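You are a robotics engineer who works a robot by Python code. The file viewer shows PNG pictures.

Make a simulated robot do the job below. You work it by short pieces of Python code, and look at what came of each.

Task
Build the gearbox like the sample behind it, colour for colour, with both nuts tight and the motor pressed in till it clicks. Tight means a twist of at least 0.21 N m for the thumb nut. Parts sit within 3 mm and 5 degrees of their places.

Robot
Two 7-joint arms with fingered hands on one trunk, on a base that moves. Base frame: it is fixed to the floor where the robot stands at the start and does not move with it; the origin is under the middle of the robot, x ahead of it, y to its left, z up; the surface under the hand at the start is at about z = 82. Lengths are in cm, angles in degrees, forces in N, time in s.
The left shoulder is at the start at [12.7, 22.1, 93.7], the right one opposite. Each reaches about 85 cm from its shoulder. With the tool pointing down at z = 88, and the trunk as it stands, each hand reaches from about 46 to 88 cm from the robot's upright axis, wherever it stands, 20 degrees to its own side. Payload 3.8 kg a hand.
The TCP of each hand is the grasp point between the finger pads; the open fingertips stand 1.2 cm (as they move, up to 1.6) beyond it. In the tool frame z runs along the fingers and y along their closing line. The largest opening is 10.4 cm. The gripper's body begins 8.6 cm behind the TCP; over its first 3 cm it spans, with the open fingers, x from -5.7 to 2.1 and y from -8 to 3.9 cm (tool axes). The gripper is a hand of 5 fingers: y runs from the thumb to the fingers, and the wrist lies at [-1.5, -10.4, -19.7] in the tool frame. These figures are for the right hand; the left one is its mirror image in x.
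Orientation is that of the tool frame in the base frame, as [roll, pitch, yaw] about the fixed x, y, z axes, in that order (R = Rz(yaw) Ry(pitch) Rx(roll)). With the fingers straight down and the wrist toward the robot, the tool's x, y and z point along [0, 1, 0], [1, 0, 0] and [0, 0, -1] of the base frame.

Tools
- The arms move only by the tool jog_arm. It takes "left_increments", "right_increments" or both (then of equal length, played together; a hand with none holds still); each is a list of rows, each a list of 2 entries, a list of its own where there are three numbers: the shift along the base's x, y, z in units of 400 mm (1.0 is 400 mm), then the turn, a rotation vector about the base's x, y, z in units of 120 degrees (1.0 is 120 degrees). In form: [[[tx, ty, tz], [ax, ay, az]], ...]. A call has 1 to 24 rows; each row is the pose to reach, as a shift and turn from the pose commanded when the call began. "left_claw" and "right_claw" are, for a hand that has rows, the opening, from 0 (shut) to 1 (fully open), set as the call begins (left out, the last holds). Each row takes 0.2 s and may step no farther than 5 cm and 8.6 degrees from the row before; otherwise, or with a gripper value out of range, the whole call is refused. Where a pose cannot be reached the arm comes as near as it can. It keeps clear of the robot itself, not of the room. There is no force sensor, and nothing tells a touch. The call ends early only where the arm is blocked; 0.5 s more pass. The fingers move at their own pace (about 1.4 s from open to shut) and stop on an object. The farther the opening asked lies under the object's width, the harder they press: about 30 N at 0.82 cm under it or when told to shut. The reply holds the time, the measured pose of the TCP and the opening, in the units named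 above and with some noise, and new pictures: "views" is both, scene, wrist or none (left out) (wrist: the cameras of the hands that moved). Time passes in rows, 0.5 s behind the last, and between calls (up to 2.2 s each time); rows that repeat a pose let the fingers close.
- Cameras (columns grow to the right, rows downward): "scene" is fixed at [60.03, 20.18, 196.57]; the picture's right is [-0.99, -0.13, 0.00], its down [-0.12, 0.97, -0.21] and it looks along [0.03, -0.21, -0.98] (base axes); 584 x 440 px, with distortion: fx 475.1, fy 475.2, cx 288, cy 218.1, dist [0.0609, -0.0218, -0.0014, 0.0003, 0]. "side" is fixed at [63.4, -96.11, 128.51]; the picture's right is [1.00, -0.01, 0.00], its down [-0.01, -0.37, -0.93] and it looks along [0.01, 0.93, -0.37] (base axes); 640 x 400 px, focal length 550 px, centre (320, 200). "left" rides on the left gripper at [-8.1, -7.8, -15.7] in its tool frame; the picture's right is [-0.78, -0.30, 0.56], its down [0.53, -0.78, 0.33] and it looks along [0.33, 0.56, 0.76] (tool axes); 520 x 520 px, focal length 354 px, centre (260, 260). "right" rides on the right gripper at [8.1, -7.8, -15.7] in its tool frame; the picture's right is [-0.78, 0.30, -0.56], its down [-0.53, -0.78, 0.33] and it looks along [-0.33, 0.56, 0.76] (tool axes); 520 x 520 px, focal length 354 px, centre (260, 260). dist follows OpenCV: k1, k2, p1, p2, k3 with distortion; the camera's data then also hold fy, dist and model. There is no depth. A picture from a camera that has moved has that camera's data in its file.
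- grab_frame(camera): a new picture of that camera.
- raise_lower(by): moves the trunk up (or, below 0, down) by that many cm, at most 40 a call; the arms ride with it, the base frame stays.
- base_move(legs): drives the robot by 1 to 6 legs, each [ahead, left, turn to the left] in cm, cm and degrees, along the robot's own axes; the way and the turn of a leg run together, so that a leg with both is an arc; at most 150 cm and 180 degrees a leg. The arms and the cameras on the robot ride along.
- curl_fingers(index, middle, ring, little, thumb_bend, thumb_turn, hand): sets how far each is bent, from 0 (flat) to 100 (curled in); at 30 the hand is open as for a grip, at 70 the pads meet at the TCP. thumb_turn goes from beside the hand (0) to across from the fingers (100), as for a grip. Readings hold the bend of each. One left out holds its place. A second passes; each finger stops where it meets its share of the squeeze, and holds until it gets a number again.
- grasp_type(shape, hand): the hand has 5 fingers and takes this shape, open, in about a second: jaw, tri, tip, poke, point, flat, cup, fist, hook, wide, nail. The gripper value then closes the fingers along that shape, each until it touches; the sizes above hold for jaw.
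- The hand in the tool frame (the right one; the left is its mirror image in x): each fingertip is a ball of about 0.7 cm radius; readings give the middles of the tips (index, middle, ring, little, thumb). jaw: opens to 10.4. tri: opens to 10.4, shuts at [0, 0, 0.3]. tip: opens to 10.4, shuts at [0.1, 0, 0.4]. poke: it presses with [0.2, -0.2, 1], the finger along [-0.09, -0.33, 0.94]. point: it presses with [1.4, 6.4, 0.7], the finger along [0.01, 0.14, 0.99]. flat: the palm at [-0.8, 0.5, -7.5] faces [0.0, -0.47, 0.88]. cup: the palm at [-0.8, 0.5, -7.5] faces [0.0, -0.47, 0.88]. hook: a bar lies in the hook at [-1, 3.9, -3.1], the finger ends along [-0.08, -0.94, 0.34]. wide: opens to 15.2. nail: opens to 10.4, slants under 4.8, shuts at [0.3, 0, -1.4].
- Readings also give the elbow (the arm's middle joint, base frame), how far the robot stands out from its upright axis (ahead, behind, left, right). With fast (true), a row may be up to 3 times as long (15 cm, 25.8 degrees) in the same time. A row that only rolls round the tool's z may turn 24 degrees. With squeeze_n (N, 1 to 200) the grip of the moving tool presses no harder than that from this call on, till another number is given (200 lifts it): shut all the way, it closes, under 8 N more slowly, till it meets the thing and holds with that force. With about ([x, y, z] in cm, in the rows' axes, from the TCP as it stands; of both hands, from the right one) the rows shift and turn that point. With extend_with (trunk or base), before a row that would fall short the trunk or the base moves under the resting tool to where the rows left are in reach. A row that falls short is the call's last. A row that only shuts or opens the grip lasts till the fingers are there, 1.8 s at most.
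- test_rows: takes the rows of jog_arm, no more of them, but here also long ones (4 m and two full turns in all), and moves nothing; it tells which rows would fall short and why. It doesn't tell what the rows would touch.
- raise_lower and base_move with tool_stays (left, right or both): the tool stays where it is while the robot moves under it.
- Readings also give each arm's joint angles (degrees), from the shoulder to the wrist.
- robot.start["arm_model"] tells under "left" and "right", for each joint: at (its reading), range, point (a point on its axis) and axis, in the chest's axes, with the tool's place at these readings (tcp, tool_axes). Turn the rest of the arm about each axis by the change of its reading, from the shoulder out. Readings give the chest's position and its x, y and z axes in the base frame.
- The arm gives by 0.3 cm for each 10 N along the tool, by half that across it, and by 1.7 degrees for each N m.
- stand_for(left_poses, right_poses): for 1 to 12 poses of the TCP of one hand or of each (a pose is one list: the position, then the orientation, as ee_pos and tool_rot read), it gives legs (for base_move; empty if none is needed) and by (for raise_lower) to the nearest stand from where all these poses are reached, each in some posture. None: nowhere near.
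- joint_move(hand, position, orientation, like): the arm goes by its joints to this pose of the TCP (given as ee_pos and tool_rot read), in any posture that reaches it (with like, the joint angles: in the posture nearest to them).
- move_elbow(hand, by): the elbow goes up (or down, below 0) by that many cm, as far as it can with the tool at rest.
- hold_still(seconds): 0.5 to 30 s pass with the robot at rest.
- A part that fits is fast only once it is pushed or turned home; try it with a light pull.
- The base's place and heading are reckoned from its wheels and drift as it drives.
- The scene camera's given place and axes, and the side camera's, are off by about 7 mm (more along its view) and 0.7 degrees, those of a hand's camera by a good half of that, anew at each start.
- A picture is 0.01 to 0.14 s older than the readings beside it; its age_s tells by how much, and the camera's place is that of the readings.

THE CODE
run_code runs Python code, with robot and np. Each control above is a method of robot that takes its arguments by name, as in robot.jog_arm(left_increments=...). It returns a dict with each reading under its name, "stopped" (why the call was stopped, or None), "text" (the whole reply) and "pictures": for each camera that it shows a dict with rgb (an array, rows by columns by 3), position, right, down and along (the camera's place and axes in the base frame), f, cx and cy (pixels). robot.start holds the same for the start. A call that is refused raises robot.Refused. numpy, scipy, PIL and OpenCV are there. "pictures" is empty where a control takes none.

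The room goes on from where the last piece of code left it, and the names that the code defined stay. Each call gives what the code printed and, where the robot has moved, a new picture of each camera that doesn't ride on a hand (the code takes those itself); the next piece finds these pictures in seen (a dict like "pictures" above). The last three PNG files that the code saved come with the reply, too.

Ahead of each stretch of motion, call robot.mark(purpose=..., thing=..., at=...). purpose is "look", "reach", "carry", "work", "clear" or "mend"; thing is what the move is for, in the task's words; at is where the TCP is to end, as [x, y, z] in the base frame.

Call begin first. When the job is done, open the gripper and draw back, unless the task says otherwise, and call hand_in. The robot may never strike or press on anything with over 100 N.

Request:
begin()

```text
The code runs in /workdir/runs/start0.
time_s: 0.0
left_ee_pos: [44.9, 11.85, 104.59]
left_tool_rot: [180.0, 0.0, 90.0]
left_opening: 10.39
left_shape: jaw
left_bend: [30.0, 30.0, 30.0, 30.0, 30.0, 97.0]
left_fingertips: [[-0.6, 5.77, 0.3], [1.04, 5.91, 0.44], [2.82, 5.96, 0.05], [4.31, 5.73, -1.93], [0.03, -5.9, 0.15]]
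left_joint angles: [141.0, 43.1, -58.6, 114.7, 93.1, -115.2, 70.2]
left_elbow: [32.71, 40.3, 105.29]
right_ee_pos: [41.12, -28.24, 108.86]
right_tool_rot: [-180.0, 0.0, 90.0]
right_opening: 10.35
right_shape: jaw
right_bend: [30.0, 30.0, 30.0, 30.0, 30.0, 97.0]
right_fingertips: [[0.63, 5.76, 0.3], [-1.03, 5.88, 0.42], [-2.76, 5.91, -0.07], [-4.27, 5.71, -1.87], [0.0, -5.89, 0.15]]
right_joint angles: [158.0, 69.6, -68.0, 111.2, -76.7, 115.2, -134.9]
right_elbow: [21.37, -48.34, 103.37]
trunk travel left (down, up): [-5.0, 40.6]
robot x, y, heading: [-0.04, -0.11, -0.1]
stands out: [52.5, 31.6, 47.6, 55.7]
chest position: [9.17, -0.01, 95.32]
chest axes: [[0.9097, 0.0, -0.4153], [0.0, 1.0, 0.0], [0.4153, 0.0, 0.9097]]
at 0 s; pictures: scene, side
```

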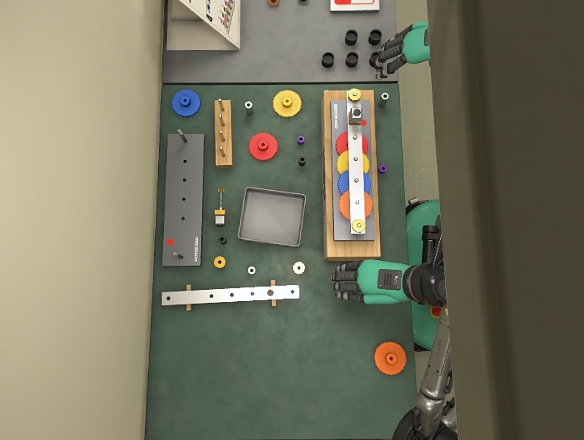

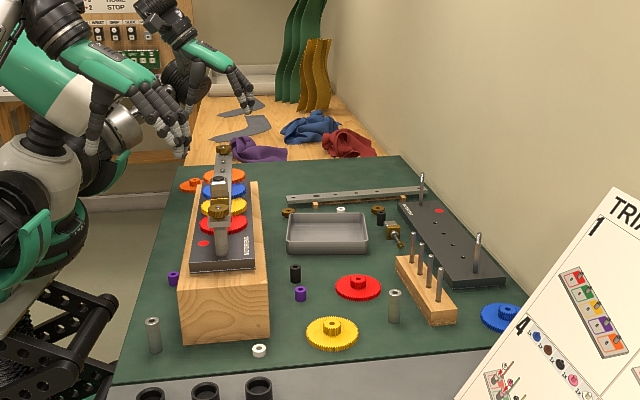

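```python
import cv2, json
from PIL import Image
print(robot.start.keys())
print(robot.start['text'])
def save(name, rgb, box=None, s=1):
    im = Image.fromarray(np.asarray(rgb).astype(np.uint8))
    if box: im = im.crop(box)
    if s!=1: im = im.resize((int(im.width*s), int(im.height*s)), Image.LANCZOS)
    im.save(name)
P0 = robot.start['pictures']
for k,v in P0.items(): print(k, {a:b for a,b in v.items() if a!='rgb'})
save('a.png', P0['scene']['rgb'], (140,70,430,390), 4)
L = robot.grab_frame(camera='left'); R_ = robot.grab_frame(camera='right')
print(L['text'])
print({a:b for a,b in L['pictures']['left'].items() if a!='rgb'})
save('l.png', L['pictures']['left']['rgb'],None,2); save('r.png', R_['pictures']['right']['rgb'],None,2)
print(robot.start['arm_model'])
```

```text
dict_keys(['stopped', 'text', 'time_s', 'left_ee_pos', 'left_tool_rot', 'left_opening', 'left_shape', 'left_bend', 'left_fingertips', 'left_joint angles', 'left_elbow', 'right_ee_pos', 'right_tool_rot', 'right_opening', 'right_shape', 'right_bend', 'right_fingertips', 'right_joint angles', 'right_elbow', 'trunk travel left (down, up)', 'robot x, y, heading', 'stands out', 'chest position', 'chest axes', 'pictures', 'arm_model'])
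time_s: 0.0
left_ee_pos: [44.9, 11.85, 104.59]
left_tool_rot: [180.0, 0.0, 90.0]
left_opening: 10.39
left_shape: jaw
left_bend: [30.0, 30.0, 30.0, 30.0, 30.0, 97.0]
left_fingertips: [[-0.6, 5.77, 0.3], [1.04, 5.91, 0.44], [2.82, 5.96, 0.05], [4.31, 5.73, -1.93], [0.03, -5.9, 0.15]]
left_joint angles: [141.0, 43.1, -58.6, 114.7, 93.1, -115.2, 70.2]
left_elbow: [32.71, 40.3, 105.29]
right_ee_pos: [41.12, -28.24, 108.86]
right_tool_rot: [-180.0, 0.0, 90.0]
right_opening: 10.35
right_shape: jaw
right_bend: [30.0, 30.0, 30.0, 30.0, 30.0, 97.0]
right_fingertips: [[0.63, 5.76, 0.3], [-1.03, 5.88, 0.42], [-2.76, 5.91, -0.07], [-4.27, 5.71, -1.87], [0.0, -5.89, 0.15]]
right_joint angles: [158.0, 69.6, -68.0, 111.2, -76.7, 115.2, -134.9]
right_elbow: [21.37, -48.34, 103.37]
trunk travel left (down, up): [-5.0, 40.6]
robot x, y, heading: [-0.04, -0.11, -0.1]
stands out: [52.5, 31.6, 47.6, 55.7]
chest position: [9.17, -0.01, 95.32]
chest axes: [[0.9097, 0.0, -0.4153], [0.0, 1.0, 0.0], [0.4153, 0.0, 0.9097]]
scene {'position': array([ 60.03,  20.18, 196.57]), 'right': array([-0.9919, -0.1269,  0.    ]), 'down': array([-0.124 ,  0.9693, -0.2122]), 'along': array([ 0.0269, -0.2104, -0.9772]), 'f': 475.1, 'cx': 288.0, 'cy': 218.1, 'fy': 475.2, 'dist': array([ 0.0609, -0.0218, -0.0014,  0.0003,  0.    ]), 'model': 'radial', 'age_s': 0.039}
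right {'position': array([ 33.26, -20.18, 124.61]), 'right': array([ 0.2974, -0.776 ,  0.5562]), 'down': array([-0.7767, -0.5354, -0.3317]), 'along': array([ 0.5552, -0.3334, -0.7619]), 'f': 354.0, 'cx': 260.0, 'cy': 260.0, 'age_s': 0.015}
left {'position': array([ 37.04,   3.71, 120.13]), 'right': array([-0.296 , -0.7772, -0.5553]), 'down': array([-0.7783,  0.5333, -0.3315]), 'along': array([ 0.5537,  0.3341, -0.7627]), 'f': 354.0, 'cx': 260.0, 'cy': 260.0, 'age_s': 0.026}
side {'position': array([ 63.4 , -96.11, 128.51]), 'right': array([ 0.9999, -0.0142,  0.    ]), 'down': array([-0.0053, -0.3726, -0.928 ]), 'along': array([ 0.0132,  0.9279, -0.3727]), 'f': 549.5, 'cx': 320.0, 'cy': 200.0, 'age_s': 0.024}
taken
{'position': array([ 37.04,   3.71, 120.13]), 'right': array([-0.296 , -0.7772, -0.5553]), 'down': array([-0.7783,  0.5333, -0.3315]), 'along': array([ 0.5537,  0.3341, -0.7627]), 'f': 354.0, 'cx': 260.0, 'cy': 260.0, 'age_s': 0.026}
{'left': {'at': [141.04, 43.08, -58.57, 114.7, 93.13, -115.17, 70.2], 'range': [[-66.0, 170.0], [-23.0, 147.0], [-147.0, 147.0], [2.0, 144.0], [-164.0, 164.0], [-115.0, 115.0], [-172.0, 172.0]], 'point': [[3.96, 15.21, 0.01], [3.96, 22.11, 0.01], [7.98, 28.1, 4.99], [17.25, 40.21, 18.92], [16.04, 32.34, 26.36], [10.97, 13.35, 36.89], [15.8, 13.35, 34.27]], 'axis': [[0.0, -1.0, 0.0], [-0.7778, 0.0, 0.6285], [-0.4591, -0.683, -0.5682], [0.8875, -0.3809, -0.2592], [0.2276, 0.8516, -0.4722], [-0.4485, -0.3387, -0.8271], [-0.8791, -0.0001, 0.4767]], 'slides': [False, False, False, False, False, False, False], 'tcp': [28.66, 11.85, 23.29], 'tool_axes': [[-0.0001, 1.0, 0.0], [0.9098, 0.0001, 0.4151], [0.4151, 0.0, -0.9098]]}, 'right': {'at': [158.03, 69.56, -67.95, 111.22, -76.73, 115.16, -134.92], 'range': [[-66.0, 170.0], [-23.0, 147.0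], [-147.0, 147.0], [2.0, 144.0], [-164.0, 164.0], [-115.0, 115.0], [-172.0, 172.0]], 'point': [[3.96, -15.2, 0.01], [3.96, -22.11, 0.01], [5.1, -30.32, 2.85], [7.7, -48.51, 12.27], [7.31, -44.02, 22.2], [5.77, -29.73, 39.25], [10.6, -29.73, 36.63]], 'axis': [[0.0, -1.0, 0.0], [0.9275, 0.0, -0.3738], [0.1305, -0.937, 0.324], [-0.9912, -0.1311, 0.0202], [-0.0692, 0.6409, 0.7645], [-0.3377, 0.706, -0.6225], [0.8791, 0.0001, -0.4767]], 'slides': [False, False, False, False, False, False, False], 'tcp': [23.46, -28.23, 25.64], 'tool_axes': [[-0.0001, 1.0, -0.0001], [0.9097, 0.0002, 0.4152], [0.4152, 0.0, -0.9097]]}}
at 0 s; pictures: a.png, l.png, r.png
```

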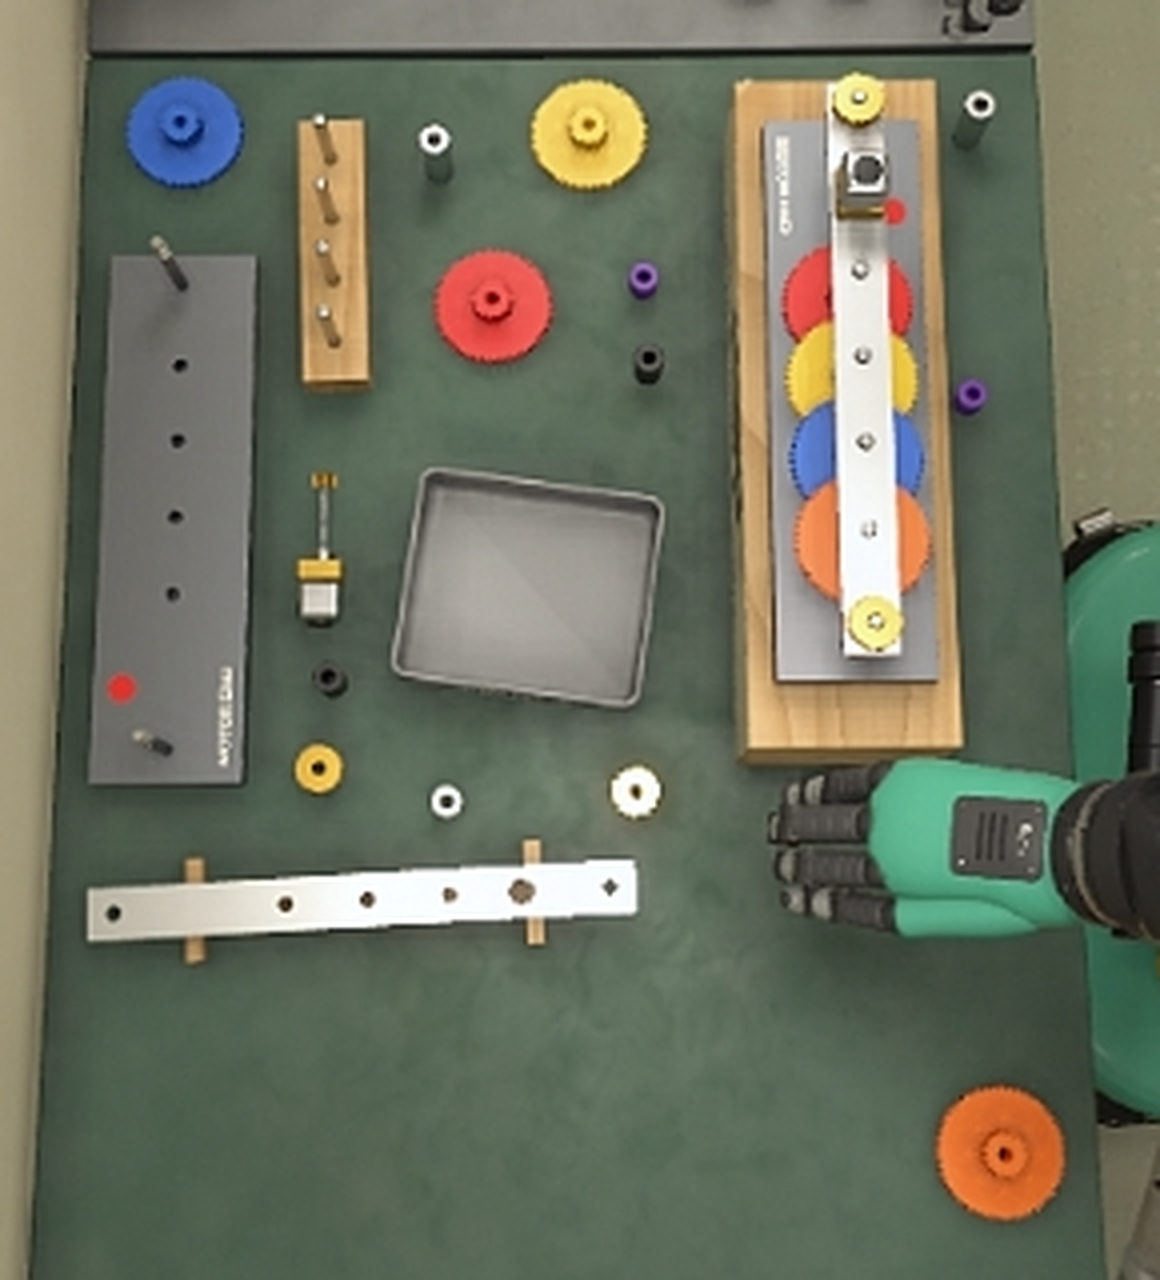

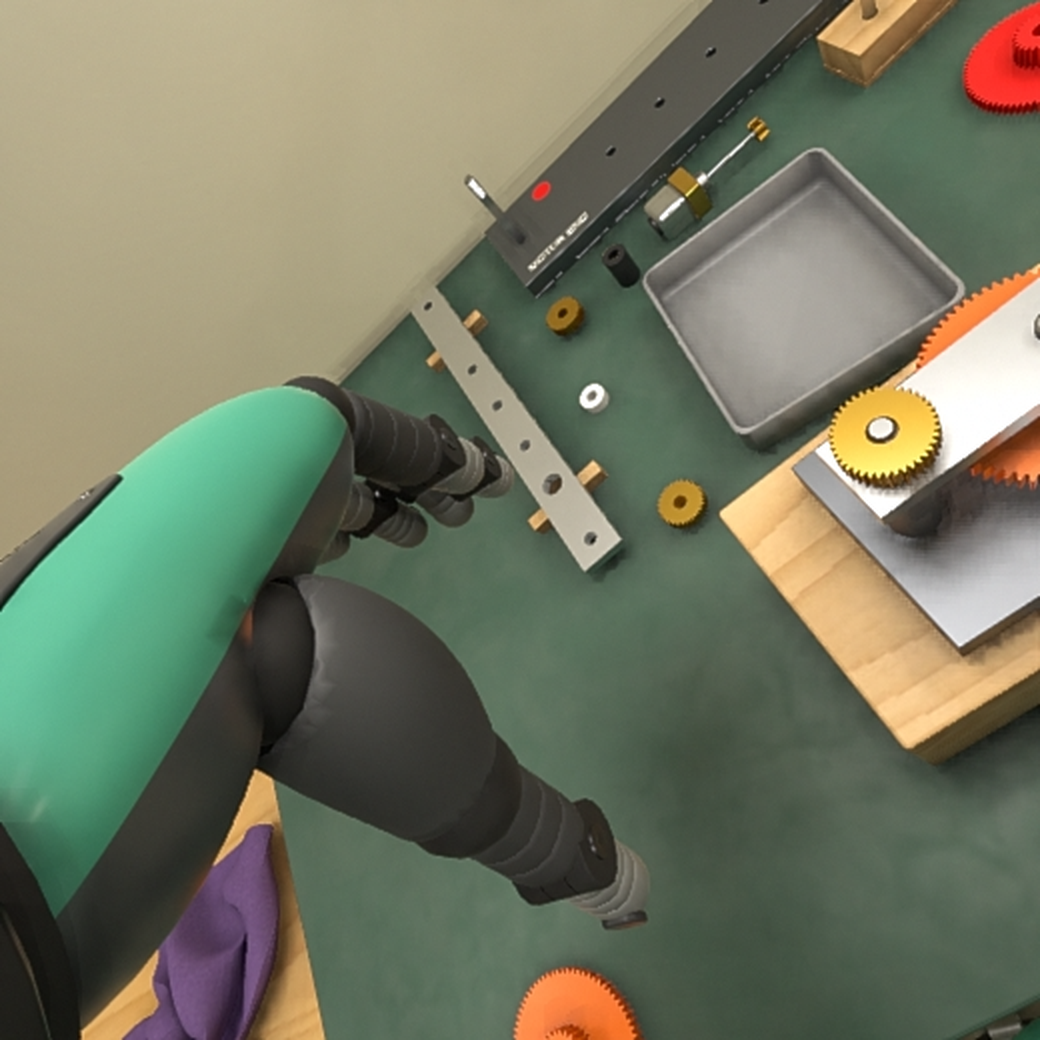

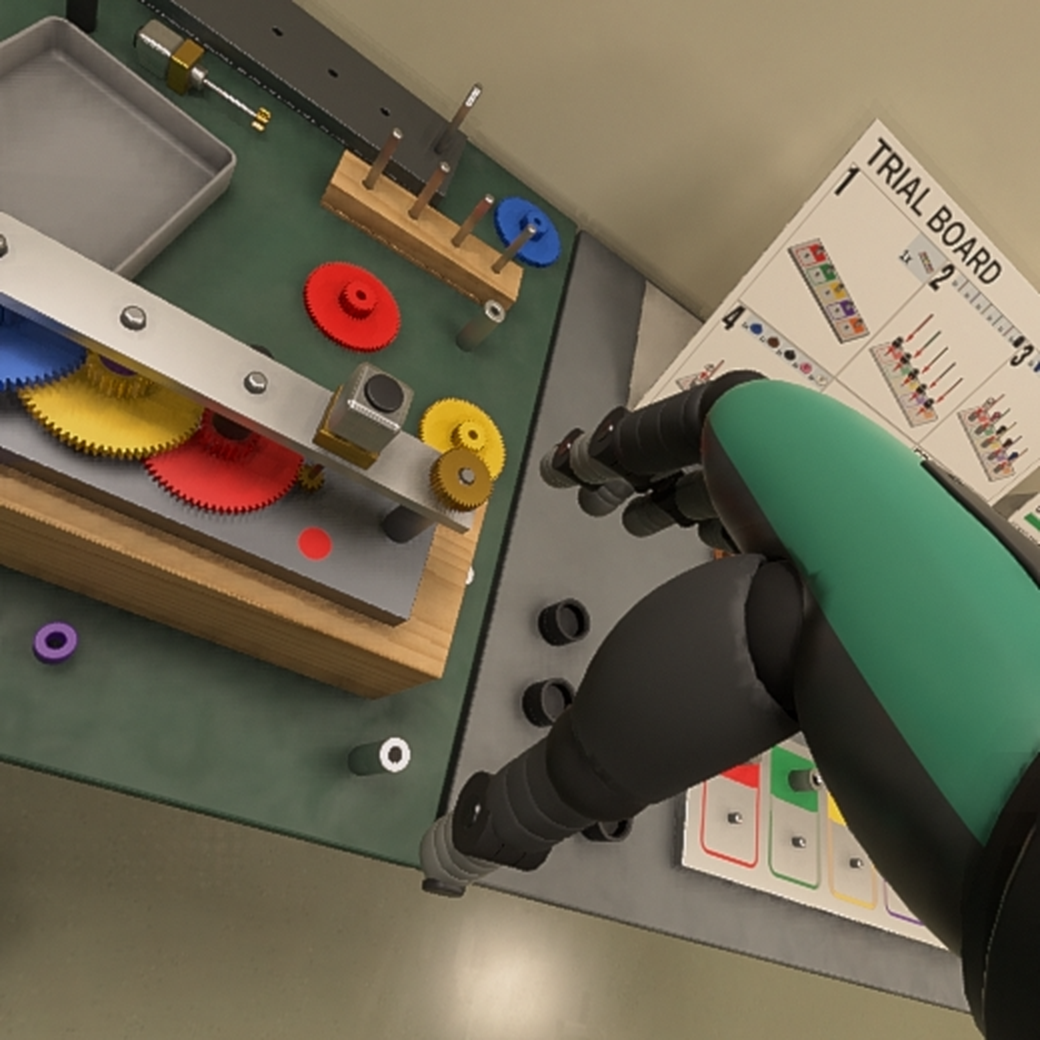

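```python
def multi(cam, n=8):
    ps=[robot.grab_frame(camera=cam)['pictures'][cam] for _ in range(n)]
    p=dict(ps[-1]); p['rgb']=np.mean([q['rgb'].astype(float) for q in ps],0)
    return p
S0={c:multi(c) for c in ['scene','side','left','right']}
save('a.png', S0['side']['rgb'], (130,120,330,370), 5)
save('b.png', S0['side']['rgb'], (270,150,540,370), 5)
save('c.png', S0['right']['rgb'], (0,90,270,340), 5)
```

```text
at 0 s; pictures: a.png, b.png, c.png
```

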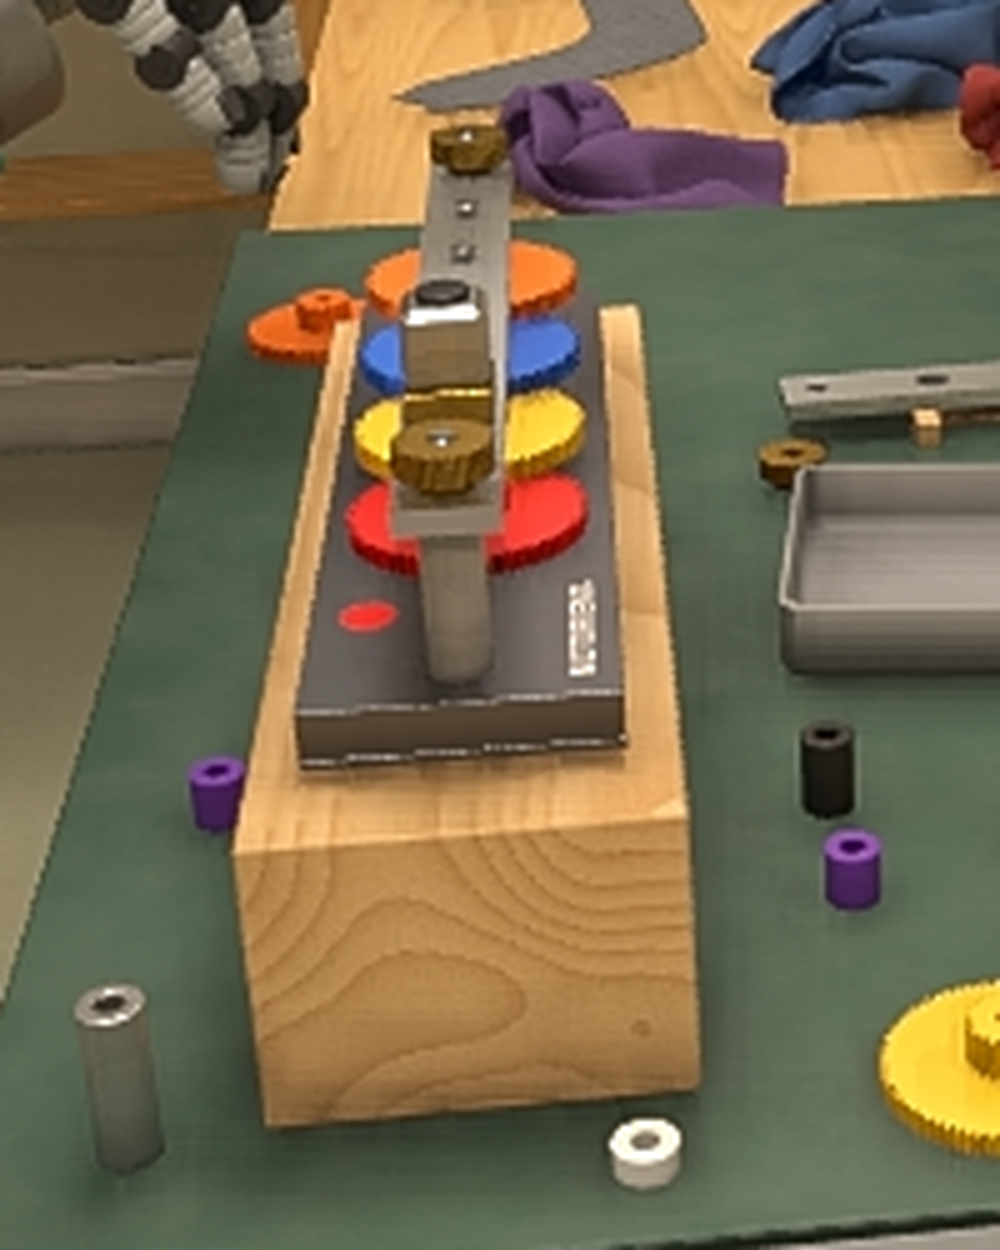

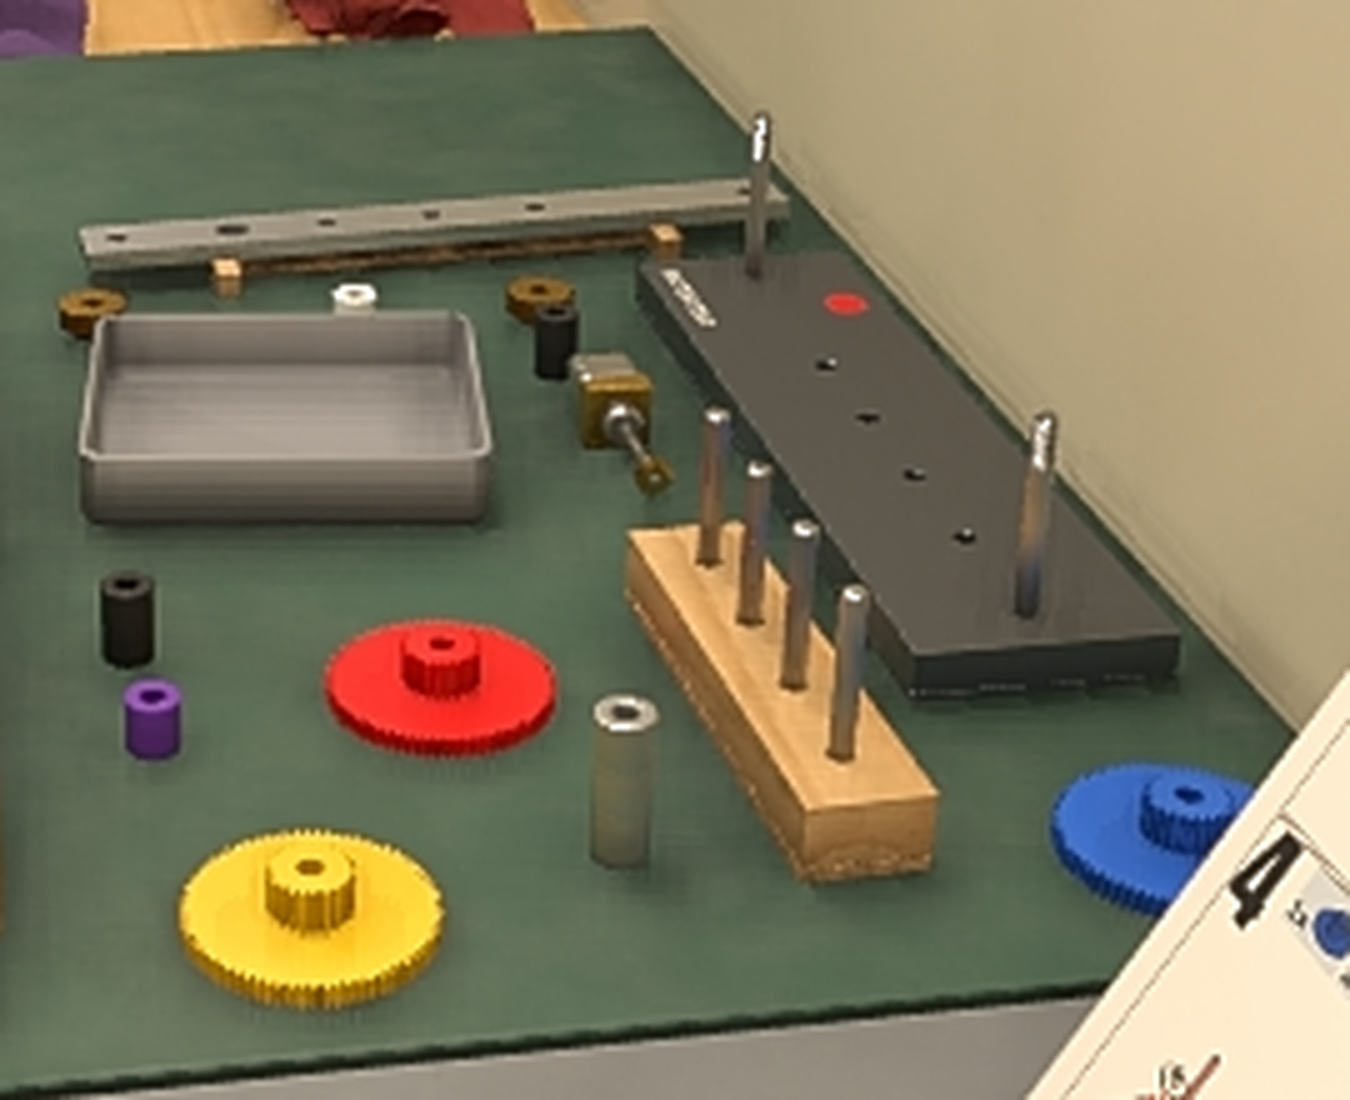

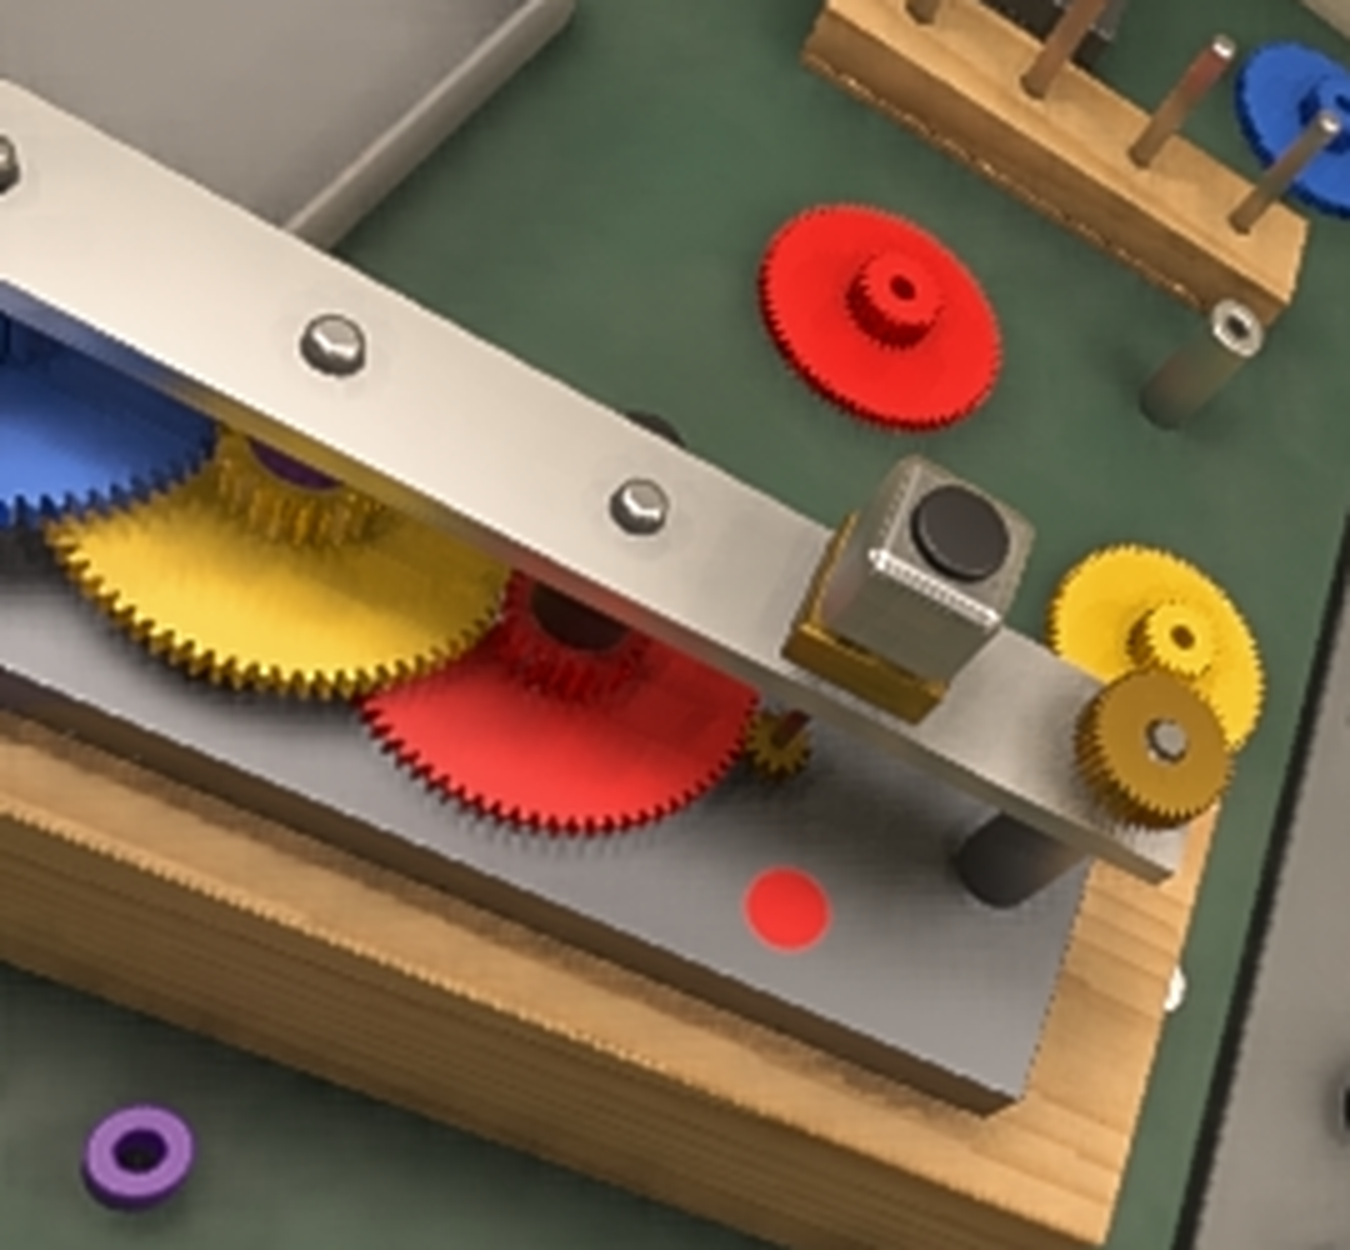

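```python
import time
from scipy.spatial.transform import Rotation as Rot
from scipy.optimize import least_squares
def camR(p): return np.array([p['right'],p['down'],p['along']],float)
def proj(p,X):
    X=np.atleast_2d(np.array(X,float)); c=(X-np.array(p['position']))@camR(p).T
    x=c[:,0]/c[:,2]; y=c[:,1]/c[:,2]
    if p.get('dist') is not None:
        k1,k2,p1,p2,k3=p['dist']; r2=x*x+y*y; rad=1+k1*r2+k2*r2*r2+k3*r2**3
        x,y=x*rad+2*p1*x*y+p2*(r2+2*x*x), y*rad+p1*(r2+2*y*y)+2*p2*x*y
    return np.c_[p['f']*x+p['cx'], p.get('fy',p['f'])*y+p['cy']]
def ray(p,uv):
    x=(uv[0]-p['cx'])/p['f']; y=(uv[1]-p['cy'])/p.get('fy',p['f'])
    if p.get('dist') is not None:
        x,y=cv2.undistortPoints(np.array([[[x,y]]],float),np.eye(3),np.array(p['dist'],float))[0,0]
    d=np.array([x,y,1])@camR(p); return d/np.linalg.norm(d)
def onz(p,uv,z):
    d=ray(p,uv); o=np.array(p['position']); return o+d*(z-o[2])/d[2]
def tri(obs):
    A=np.zeros((3,3)); b=np.zeros(3)
    for p,uv in obs:
        d=ray(p,uv); M=np.eye(3)-np.outer(d,d); A+=M; b+=M@np.array(p['position'])
    X=np.linalg.solve(A,b); return X,[np.round(proj(p,X)[0]-uv,1) for p,uv in obs]
np.set_printoptions(precision=2,suppress=True,linewidth=160)
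sc=lambda u,v:(140+u/4-.5,70+v/4-.5)
sb=lambda u,v:(270+u/5-.5,150+v/5-.5)
sa=lambda u,v:(130+u/5-.5,120+v/5-.5)
pts={'h1':(sc(173,594),sb(826,364)),'h2':(sc(175,517),sb(867,417)),'h3':(sc(178,440),sb(914,474)),'h4':(sc(180,365),sb(964,537)),
'dot':(sc(121,688),sb(845,304)),'studA':(sc(139,737),sb(762,117)),'studB':(sc(157,243),sb(1046,415)),
's1':(sc(324,313),sb(717,412)),'s2':(sc(322,246),sb(758,467)),'s3':(sc(321,184),sb(804,526)),'s4':(sc(319,121),sb(854,593)),
'red':(sc(492,298),sb(441,644)),'yel':(sc(589,124),sb(311,867)),'blue':(sc(180,122),sb(1189,795)),'ora':(sc(1004,1154),sa(324,298)),
'post1':(sc(434,139),sb(625,713)),'post2':(sc(981,104),sa(110,1004)),'blk1':(sc(649,358),sb(126,583)),'pur1':(sc(644,277),sb(152,695)),
'pur2':(sc(971,394),sa(217,771)),'blk2':(sc(328,677),sb(555,313)),'wh1':(sc(446,801),sb(354,294)),'nut1':(sc(318,768),sb(540,290)),'nut2':(sc(636,791),sb(92,302)),
'b0':(sc(610,887),sb(117,238)),'bm':(sc(521,890),sb(231,229)),'b1':(sc(449,895),sb(326,222)),'b2':(sc(367,899),sb(431,214)),'b3':(sc(286,904),sb(535,207)),'b5':(sc(114,913),sb(745,191)),
'snutA':(sc(859,97),sa(441,440)),'snutB':(sc(875,621),sa(467,135)),'sdot':(sc(895,211),sa(368,616))}
for k,(a,b) in pts.items():
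    X,e=tri([(S0['scene'],a),(S0['side'],b)]); print(k,X,e)
print('wh2',onz(S0['side'],sa(645,1139),83))
for uv in [(90,60),(35,1270),(1032,60),(1105,1270)]: print(onz(S0['scene'],sc(*uv),82))
```

```text
h1 [87.34 -0.46 85.5 ] [array([2.7, 0.8]), array([ 3.4, -0.6])]
h2 [87.96 -5.12 85.49] [array([3., 1.]), array([ 3.9, -0.8])]
h3 [88.57 -9.87 85.53] [array([3., 1.]), array([ 4.2, -0.8])]
h4 [ 89.2  -14.56  85.53] [array([3.2, 1.2]), array([ 4.8, -1. ])]
dot [89.37  5.52 85.46] [array([2.8, 0.8]), array([ 3.3, -0.7])]
studA [86.13  8.96 92.24] [array([2.7, 0.8]), array([ 2.9, -0.6])]
studB [ 89.86 -19.49  92.4 ] [array([3.6, 1.5]), array([ 5.5, -1.3])]
s1 [ 80.   -17.03  91.31] [array([2.9, 0.9]), array([ 4.3, -0.7])]
s2 [ 80.65 -21.06  91.38] [array([3.2, 1. ]), array([ 5.1, -0.9])]
s3 [ 81.3  -24.89  91.36] [array([3.3, 1.1]), array([ 5.4, -0.9])]
s4 [ 81.97 -28.81  91.32] [array([3.5, 1.2]), array([ 6.1, -1.1])]
red [ 71.02 -21.48  85.45] [array([2.8, 0.6]), array([ 4.5, -0.4])]
yel [ 66.55 -33.64  85.62] [array([2.7, 0.4]), array([ 5.1, -0.3])]
blue [ 91.73 -30.17  85.58] [array([3.6, 1.6]), array([ 6.7, -1.4])]
ora [36.03 25.08 85.22] [array([1.1, 0. ]), array([1. , 0.2])]
post1 [ 75.52 -30.08  88.23] [array([3.3, 0.9]), array([ 5.9, -0.7])]
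post2 [ 43.11 -36.72  88.28] [array([ 1.1, -0.1]), array([2.2, 0.2])]
blk1 [ 61.04 -18.7   86.1 ] [array([2.3, 0.2]), array([ 3.6, -0.1])]
pur1 [ 61.98 -24.17  85.27] [array([2.4, 0.3]), array([ 3.9, -0.1])]
pur2 [ 41.48 -19.25  85.13] [array([ 1.4, -0.1]), array([2.1, 0.2])]
blk2 [77.36  3.36 86.01] [array([2.6, 0.6]), array([ 3.1, -0.4])]
wh1 [69.67  9.5  84.25] [array([2.3, 0.4]), array([ 2.6, -0.2])]
nut1 [77.34  8.61 84.79] [array([2.4, 0.5]), array([ 2.7, -0.3])]
nut2 [58.73  7.52 84.74] [array([1.8, 0.2]), array([2.1, 0. ])]
b0 [59.57 13.29 85.27] [array([1.8, 0.2]), array([1.9, 0. ])]
bm [64.55 14.13 85.35] [array([2.2, 0.3]), array([ 2.4, -0.1])]
b1 [68.66 14.95 85.35] [array([2.1, 0.3]), array([ 2.3, -0.1])]
b2 [73.3  15.78 85.39] [array([2.2, 0.4]), array([ 2.3, -0.2])]
b3 [77.91 16.66 85.37] [array([2.1, 0.4]), array([ 2.2, -0.3])]
b5 [87.54 18.41 85.45] [array([2.3, 0.6]), array([ 2.4, -0.4])]
snutA [ 51.45 -29.75 100.83] [array([ 2.1, -0.1]), array([3.5, 0.3])]
snutB [ 47.76  -0.97 100.68] [array([ 2., -0.]), array([2.3, 0.3])]
sdot [ 48.27 -26.46  94.13] [array([ 1.3, -0.1]), array([2.2, 0.2])]
wh2 [ 56.07 -35.36  83.  ]
[100.23 -35.59  82.  ]
[89.66 38.45 82.  ]
[ 39.41 -43.4   82.  ]
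[29.46 30.76 82.  ]
at 0 s; pictures: none, as the robot has not moved
```

```python
def sf(**k):
    try:
        r=robot.stand_for(**k); print(k, '\n  ->', r['text'])
    except Exception as e: print('ERR',e)
sf(left_poses=[[87,9,88,180,0,90],[89,-20,88,180,0,90]])
sf(right_poses=[[87,9,88,180,0,90],[89,-20,88,180,0,90]])
sf(left_poses=[[87,9,88,180,0,90]],right_poses=[[89,-20,88,180,0,90],[92,-30,84,180,0,90]])
sf(left_poses=[[87,9,88,180,0,70],[89,-20,88,180,0,60],[36,25,84,180,0,90]])
sf(right_poses=[[43,-36,86,180,0,90],[41.5,-19,84,180,0,90]])
save('a.png', S0['side']['rgb'], (0,0,320,400), 3)
save('b.png', S0['scene']['rgb'], (300,0,500,440), 3)
save('c.png', S0['left']['rgb'], (200,0,520,320), 4)
```

```text
{'left_poses': [[87, 9, 88, 180, 0, 90], [89, -20, 88, 180, 0, 90]]} 
  -> legs: [[15.0, -15.0, 0.0], [0.0, 0.0, -30.0]]
by: 10.0
{'right_poses': [[87, 9, 88, 180, 0, 90], [89, -20, 88, 180, 0, 90]]} 
  -> legs: [[22.5, 7.5, 0.0]]
by: 10.0
{'left_poses': [[87, 9, 88, 180, 0, 90]], 'right_poses': [[89, -20, 88, 180, 0, 90], [92, -30, 84, 180, 0, 90]]} 
  -> legs: [[22.5, -7.5, 0.0]]
by: 10.0
{'left_poses': [[87, 9, 88, 180, 0, 70], [89, -20, 88, 180, 0, 60], [36, 25, 84, 180, 0, 90]]} 
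  -> legs: [[15.0, -15.0, 0.0], [0.0, 0.0, -30.0]]
by: 10.0
{'right_poses': [[43, -36, 86, 180, 0, 90], [41.5, -19, 84, 180, 0, 90]]} 
  -> legs: [[-7.5, 0.0, 0.0]]
by: 0.0
at 0 s; pictures: scene, side, a.png, b.png, c.png
```

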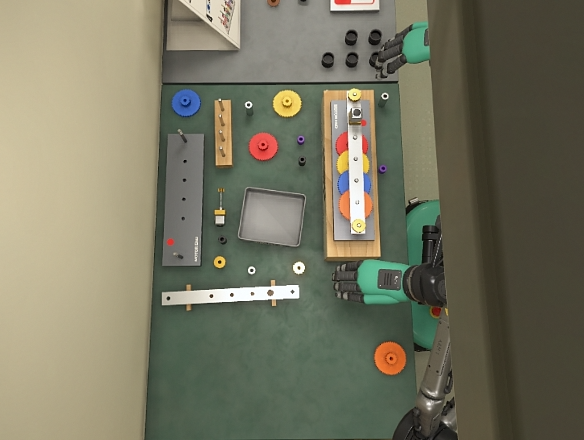

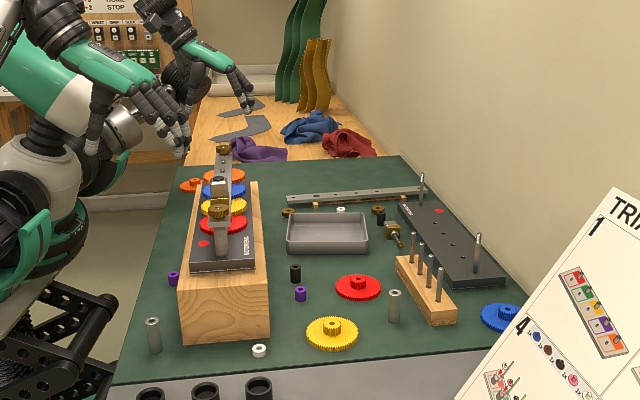

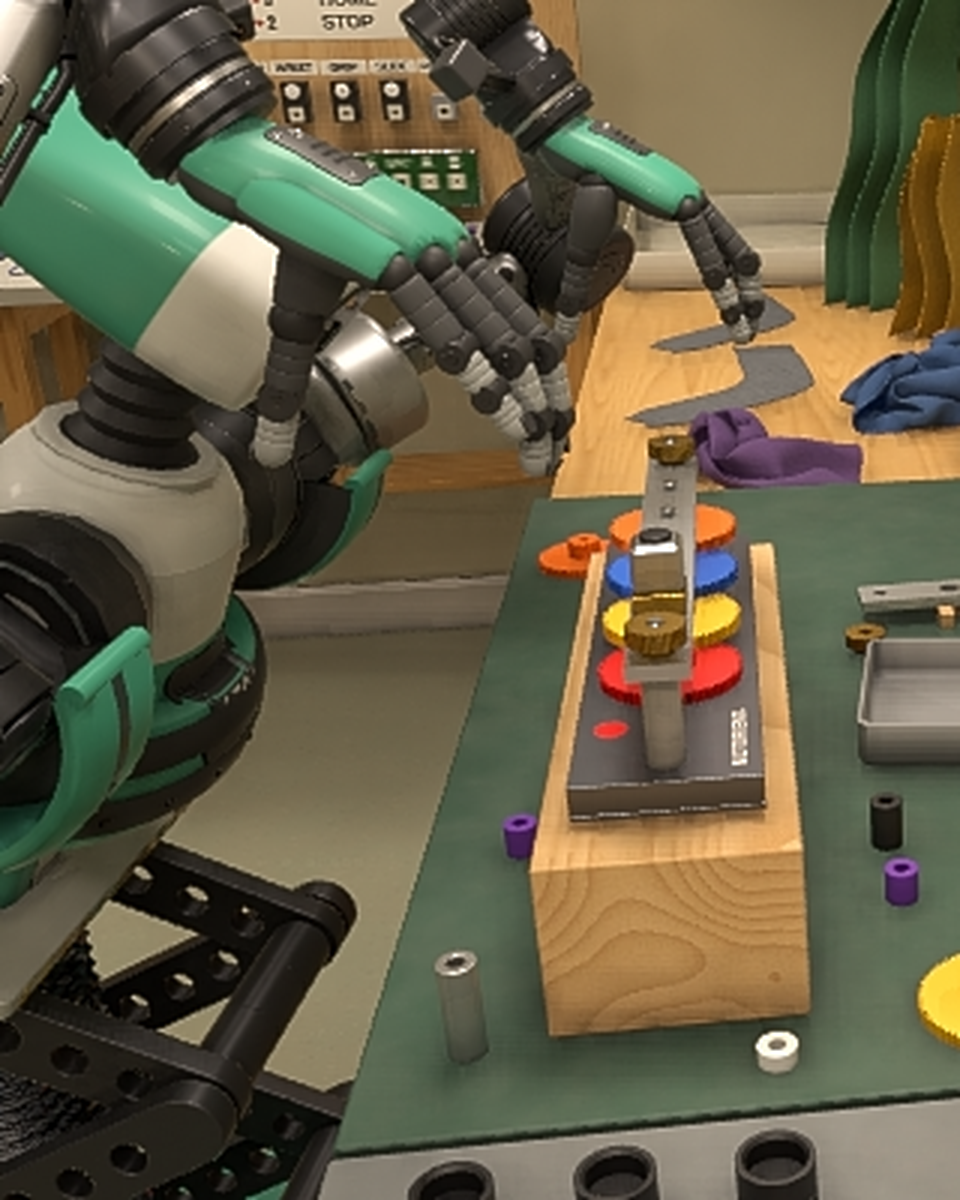

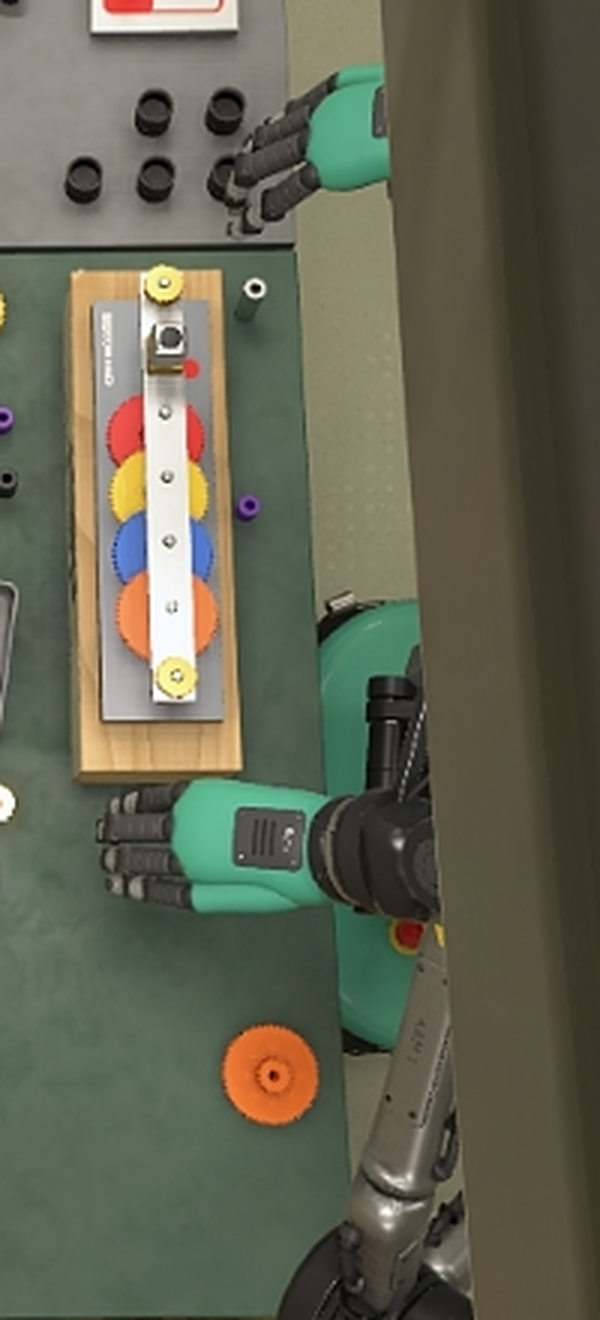

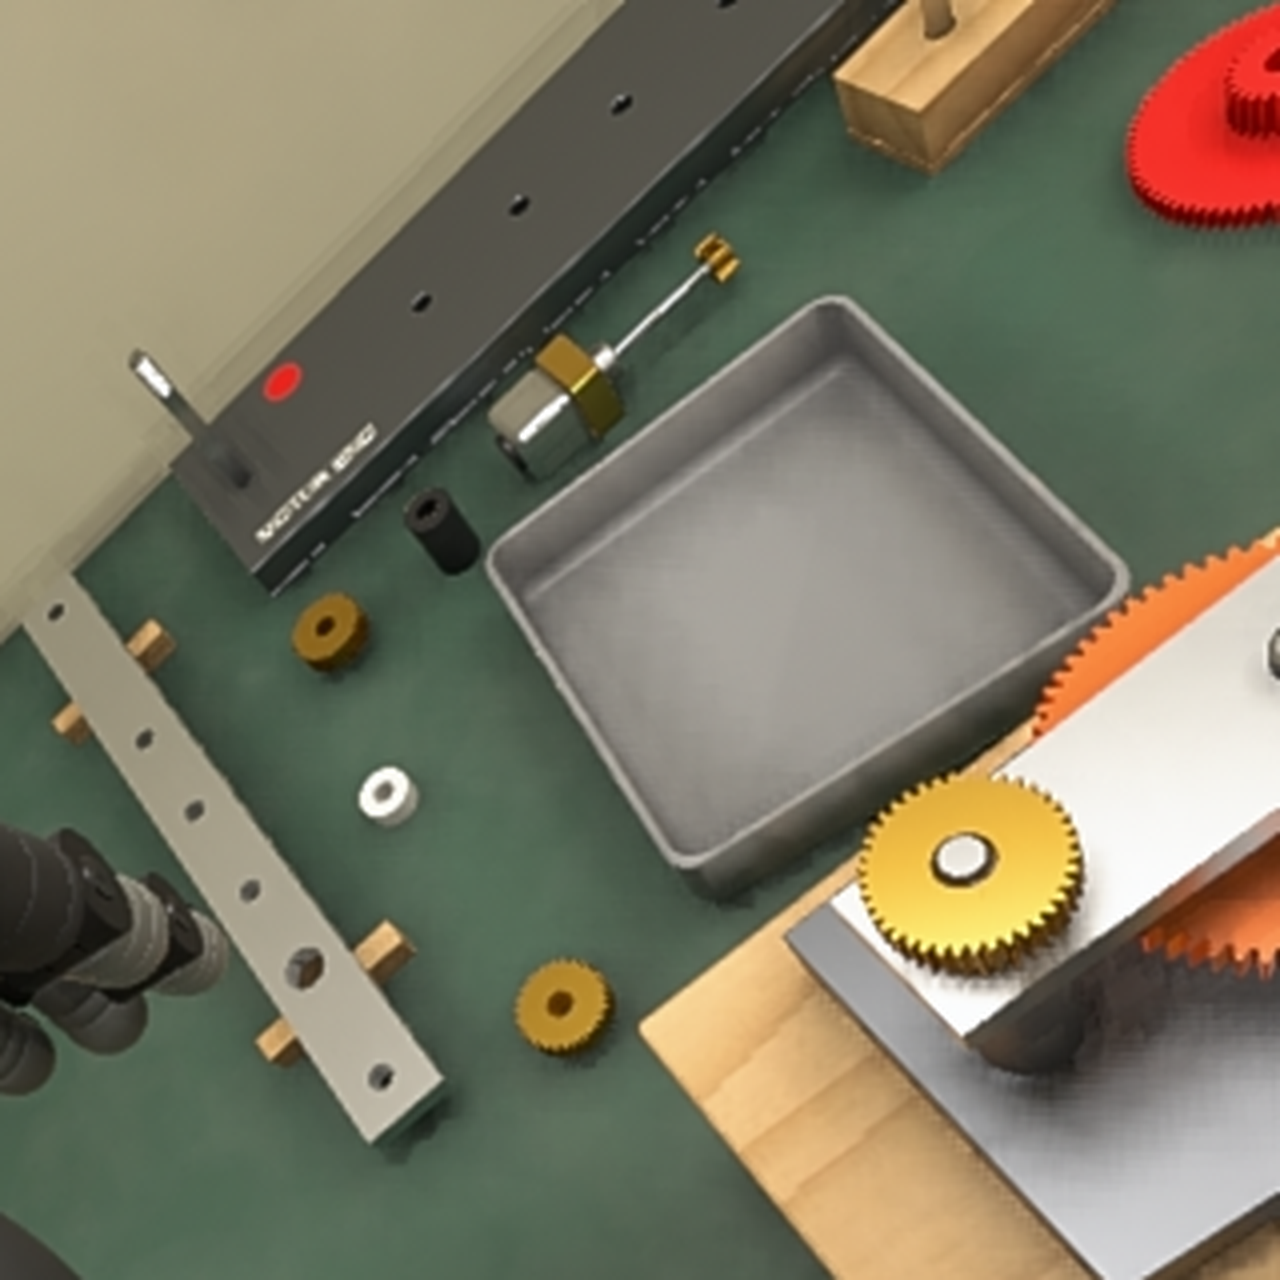

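```python
save('a.png', S0['left']['rgb'], (195,135,320,295), 8)
save('b.png', S0['scene']['rgb'], (155,275,305,320), 9)
save('c.png', S0['side']['rgb'], (280,175,435,215), 9)
```

```text
at 0 s; pictures: a.png, b.png, c.png
```

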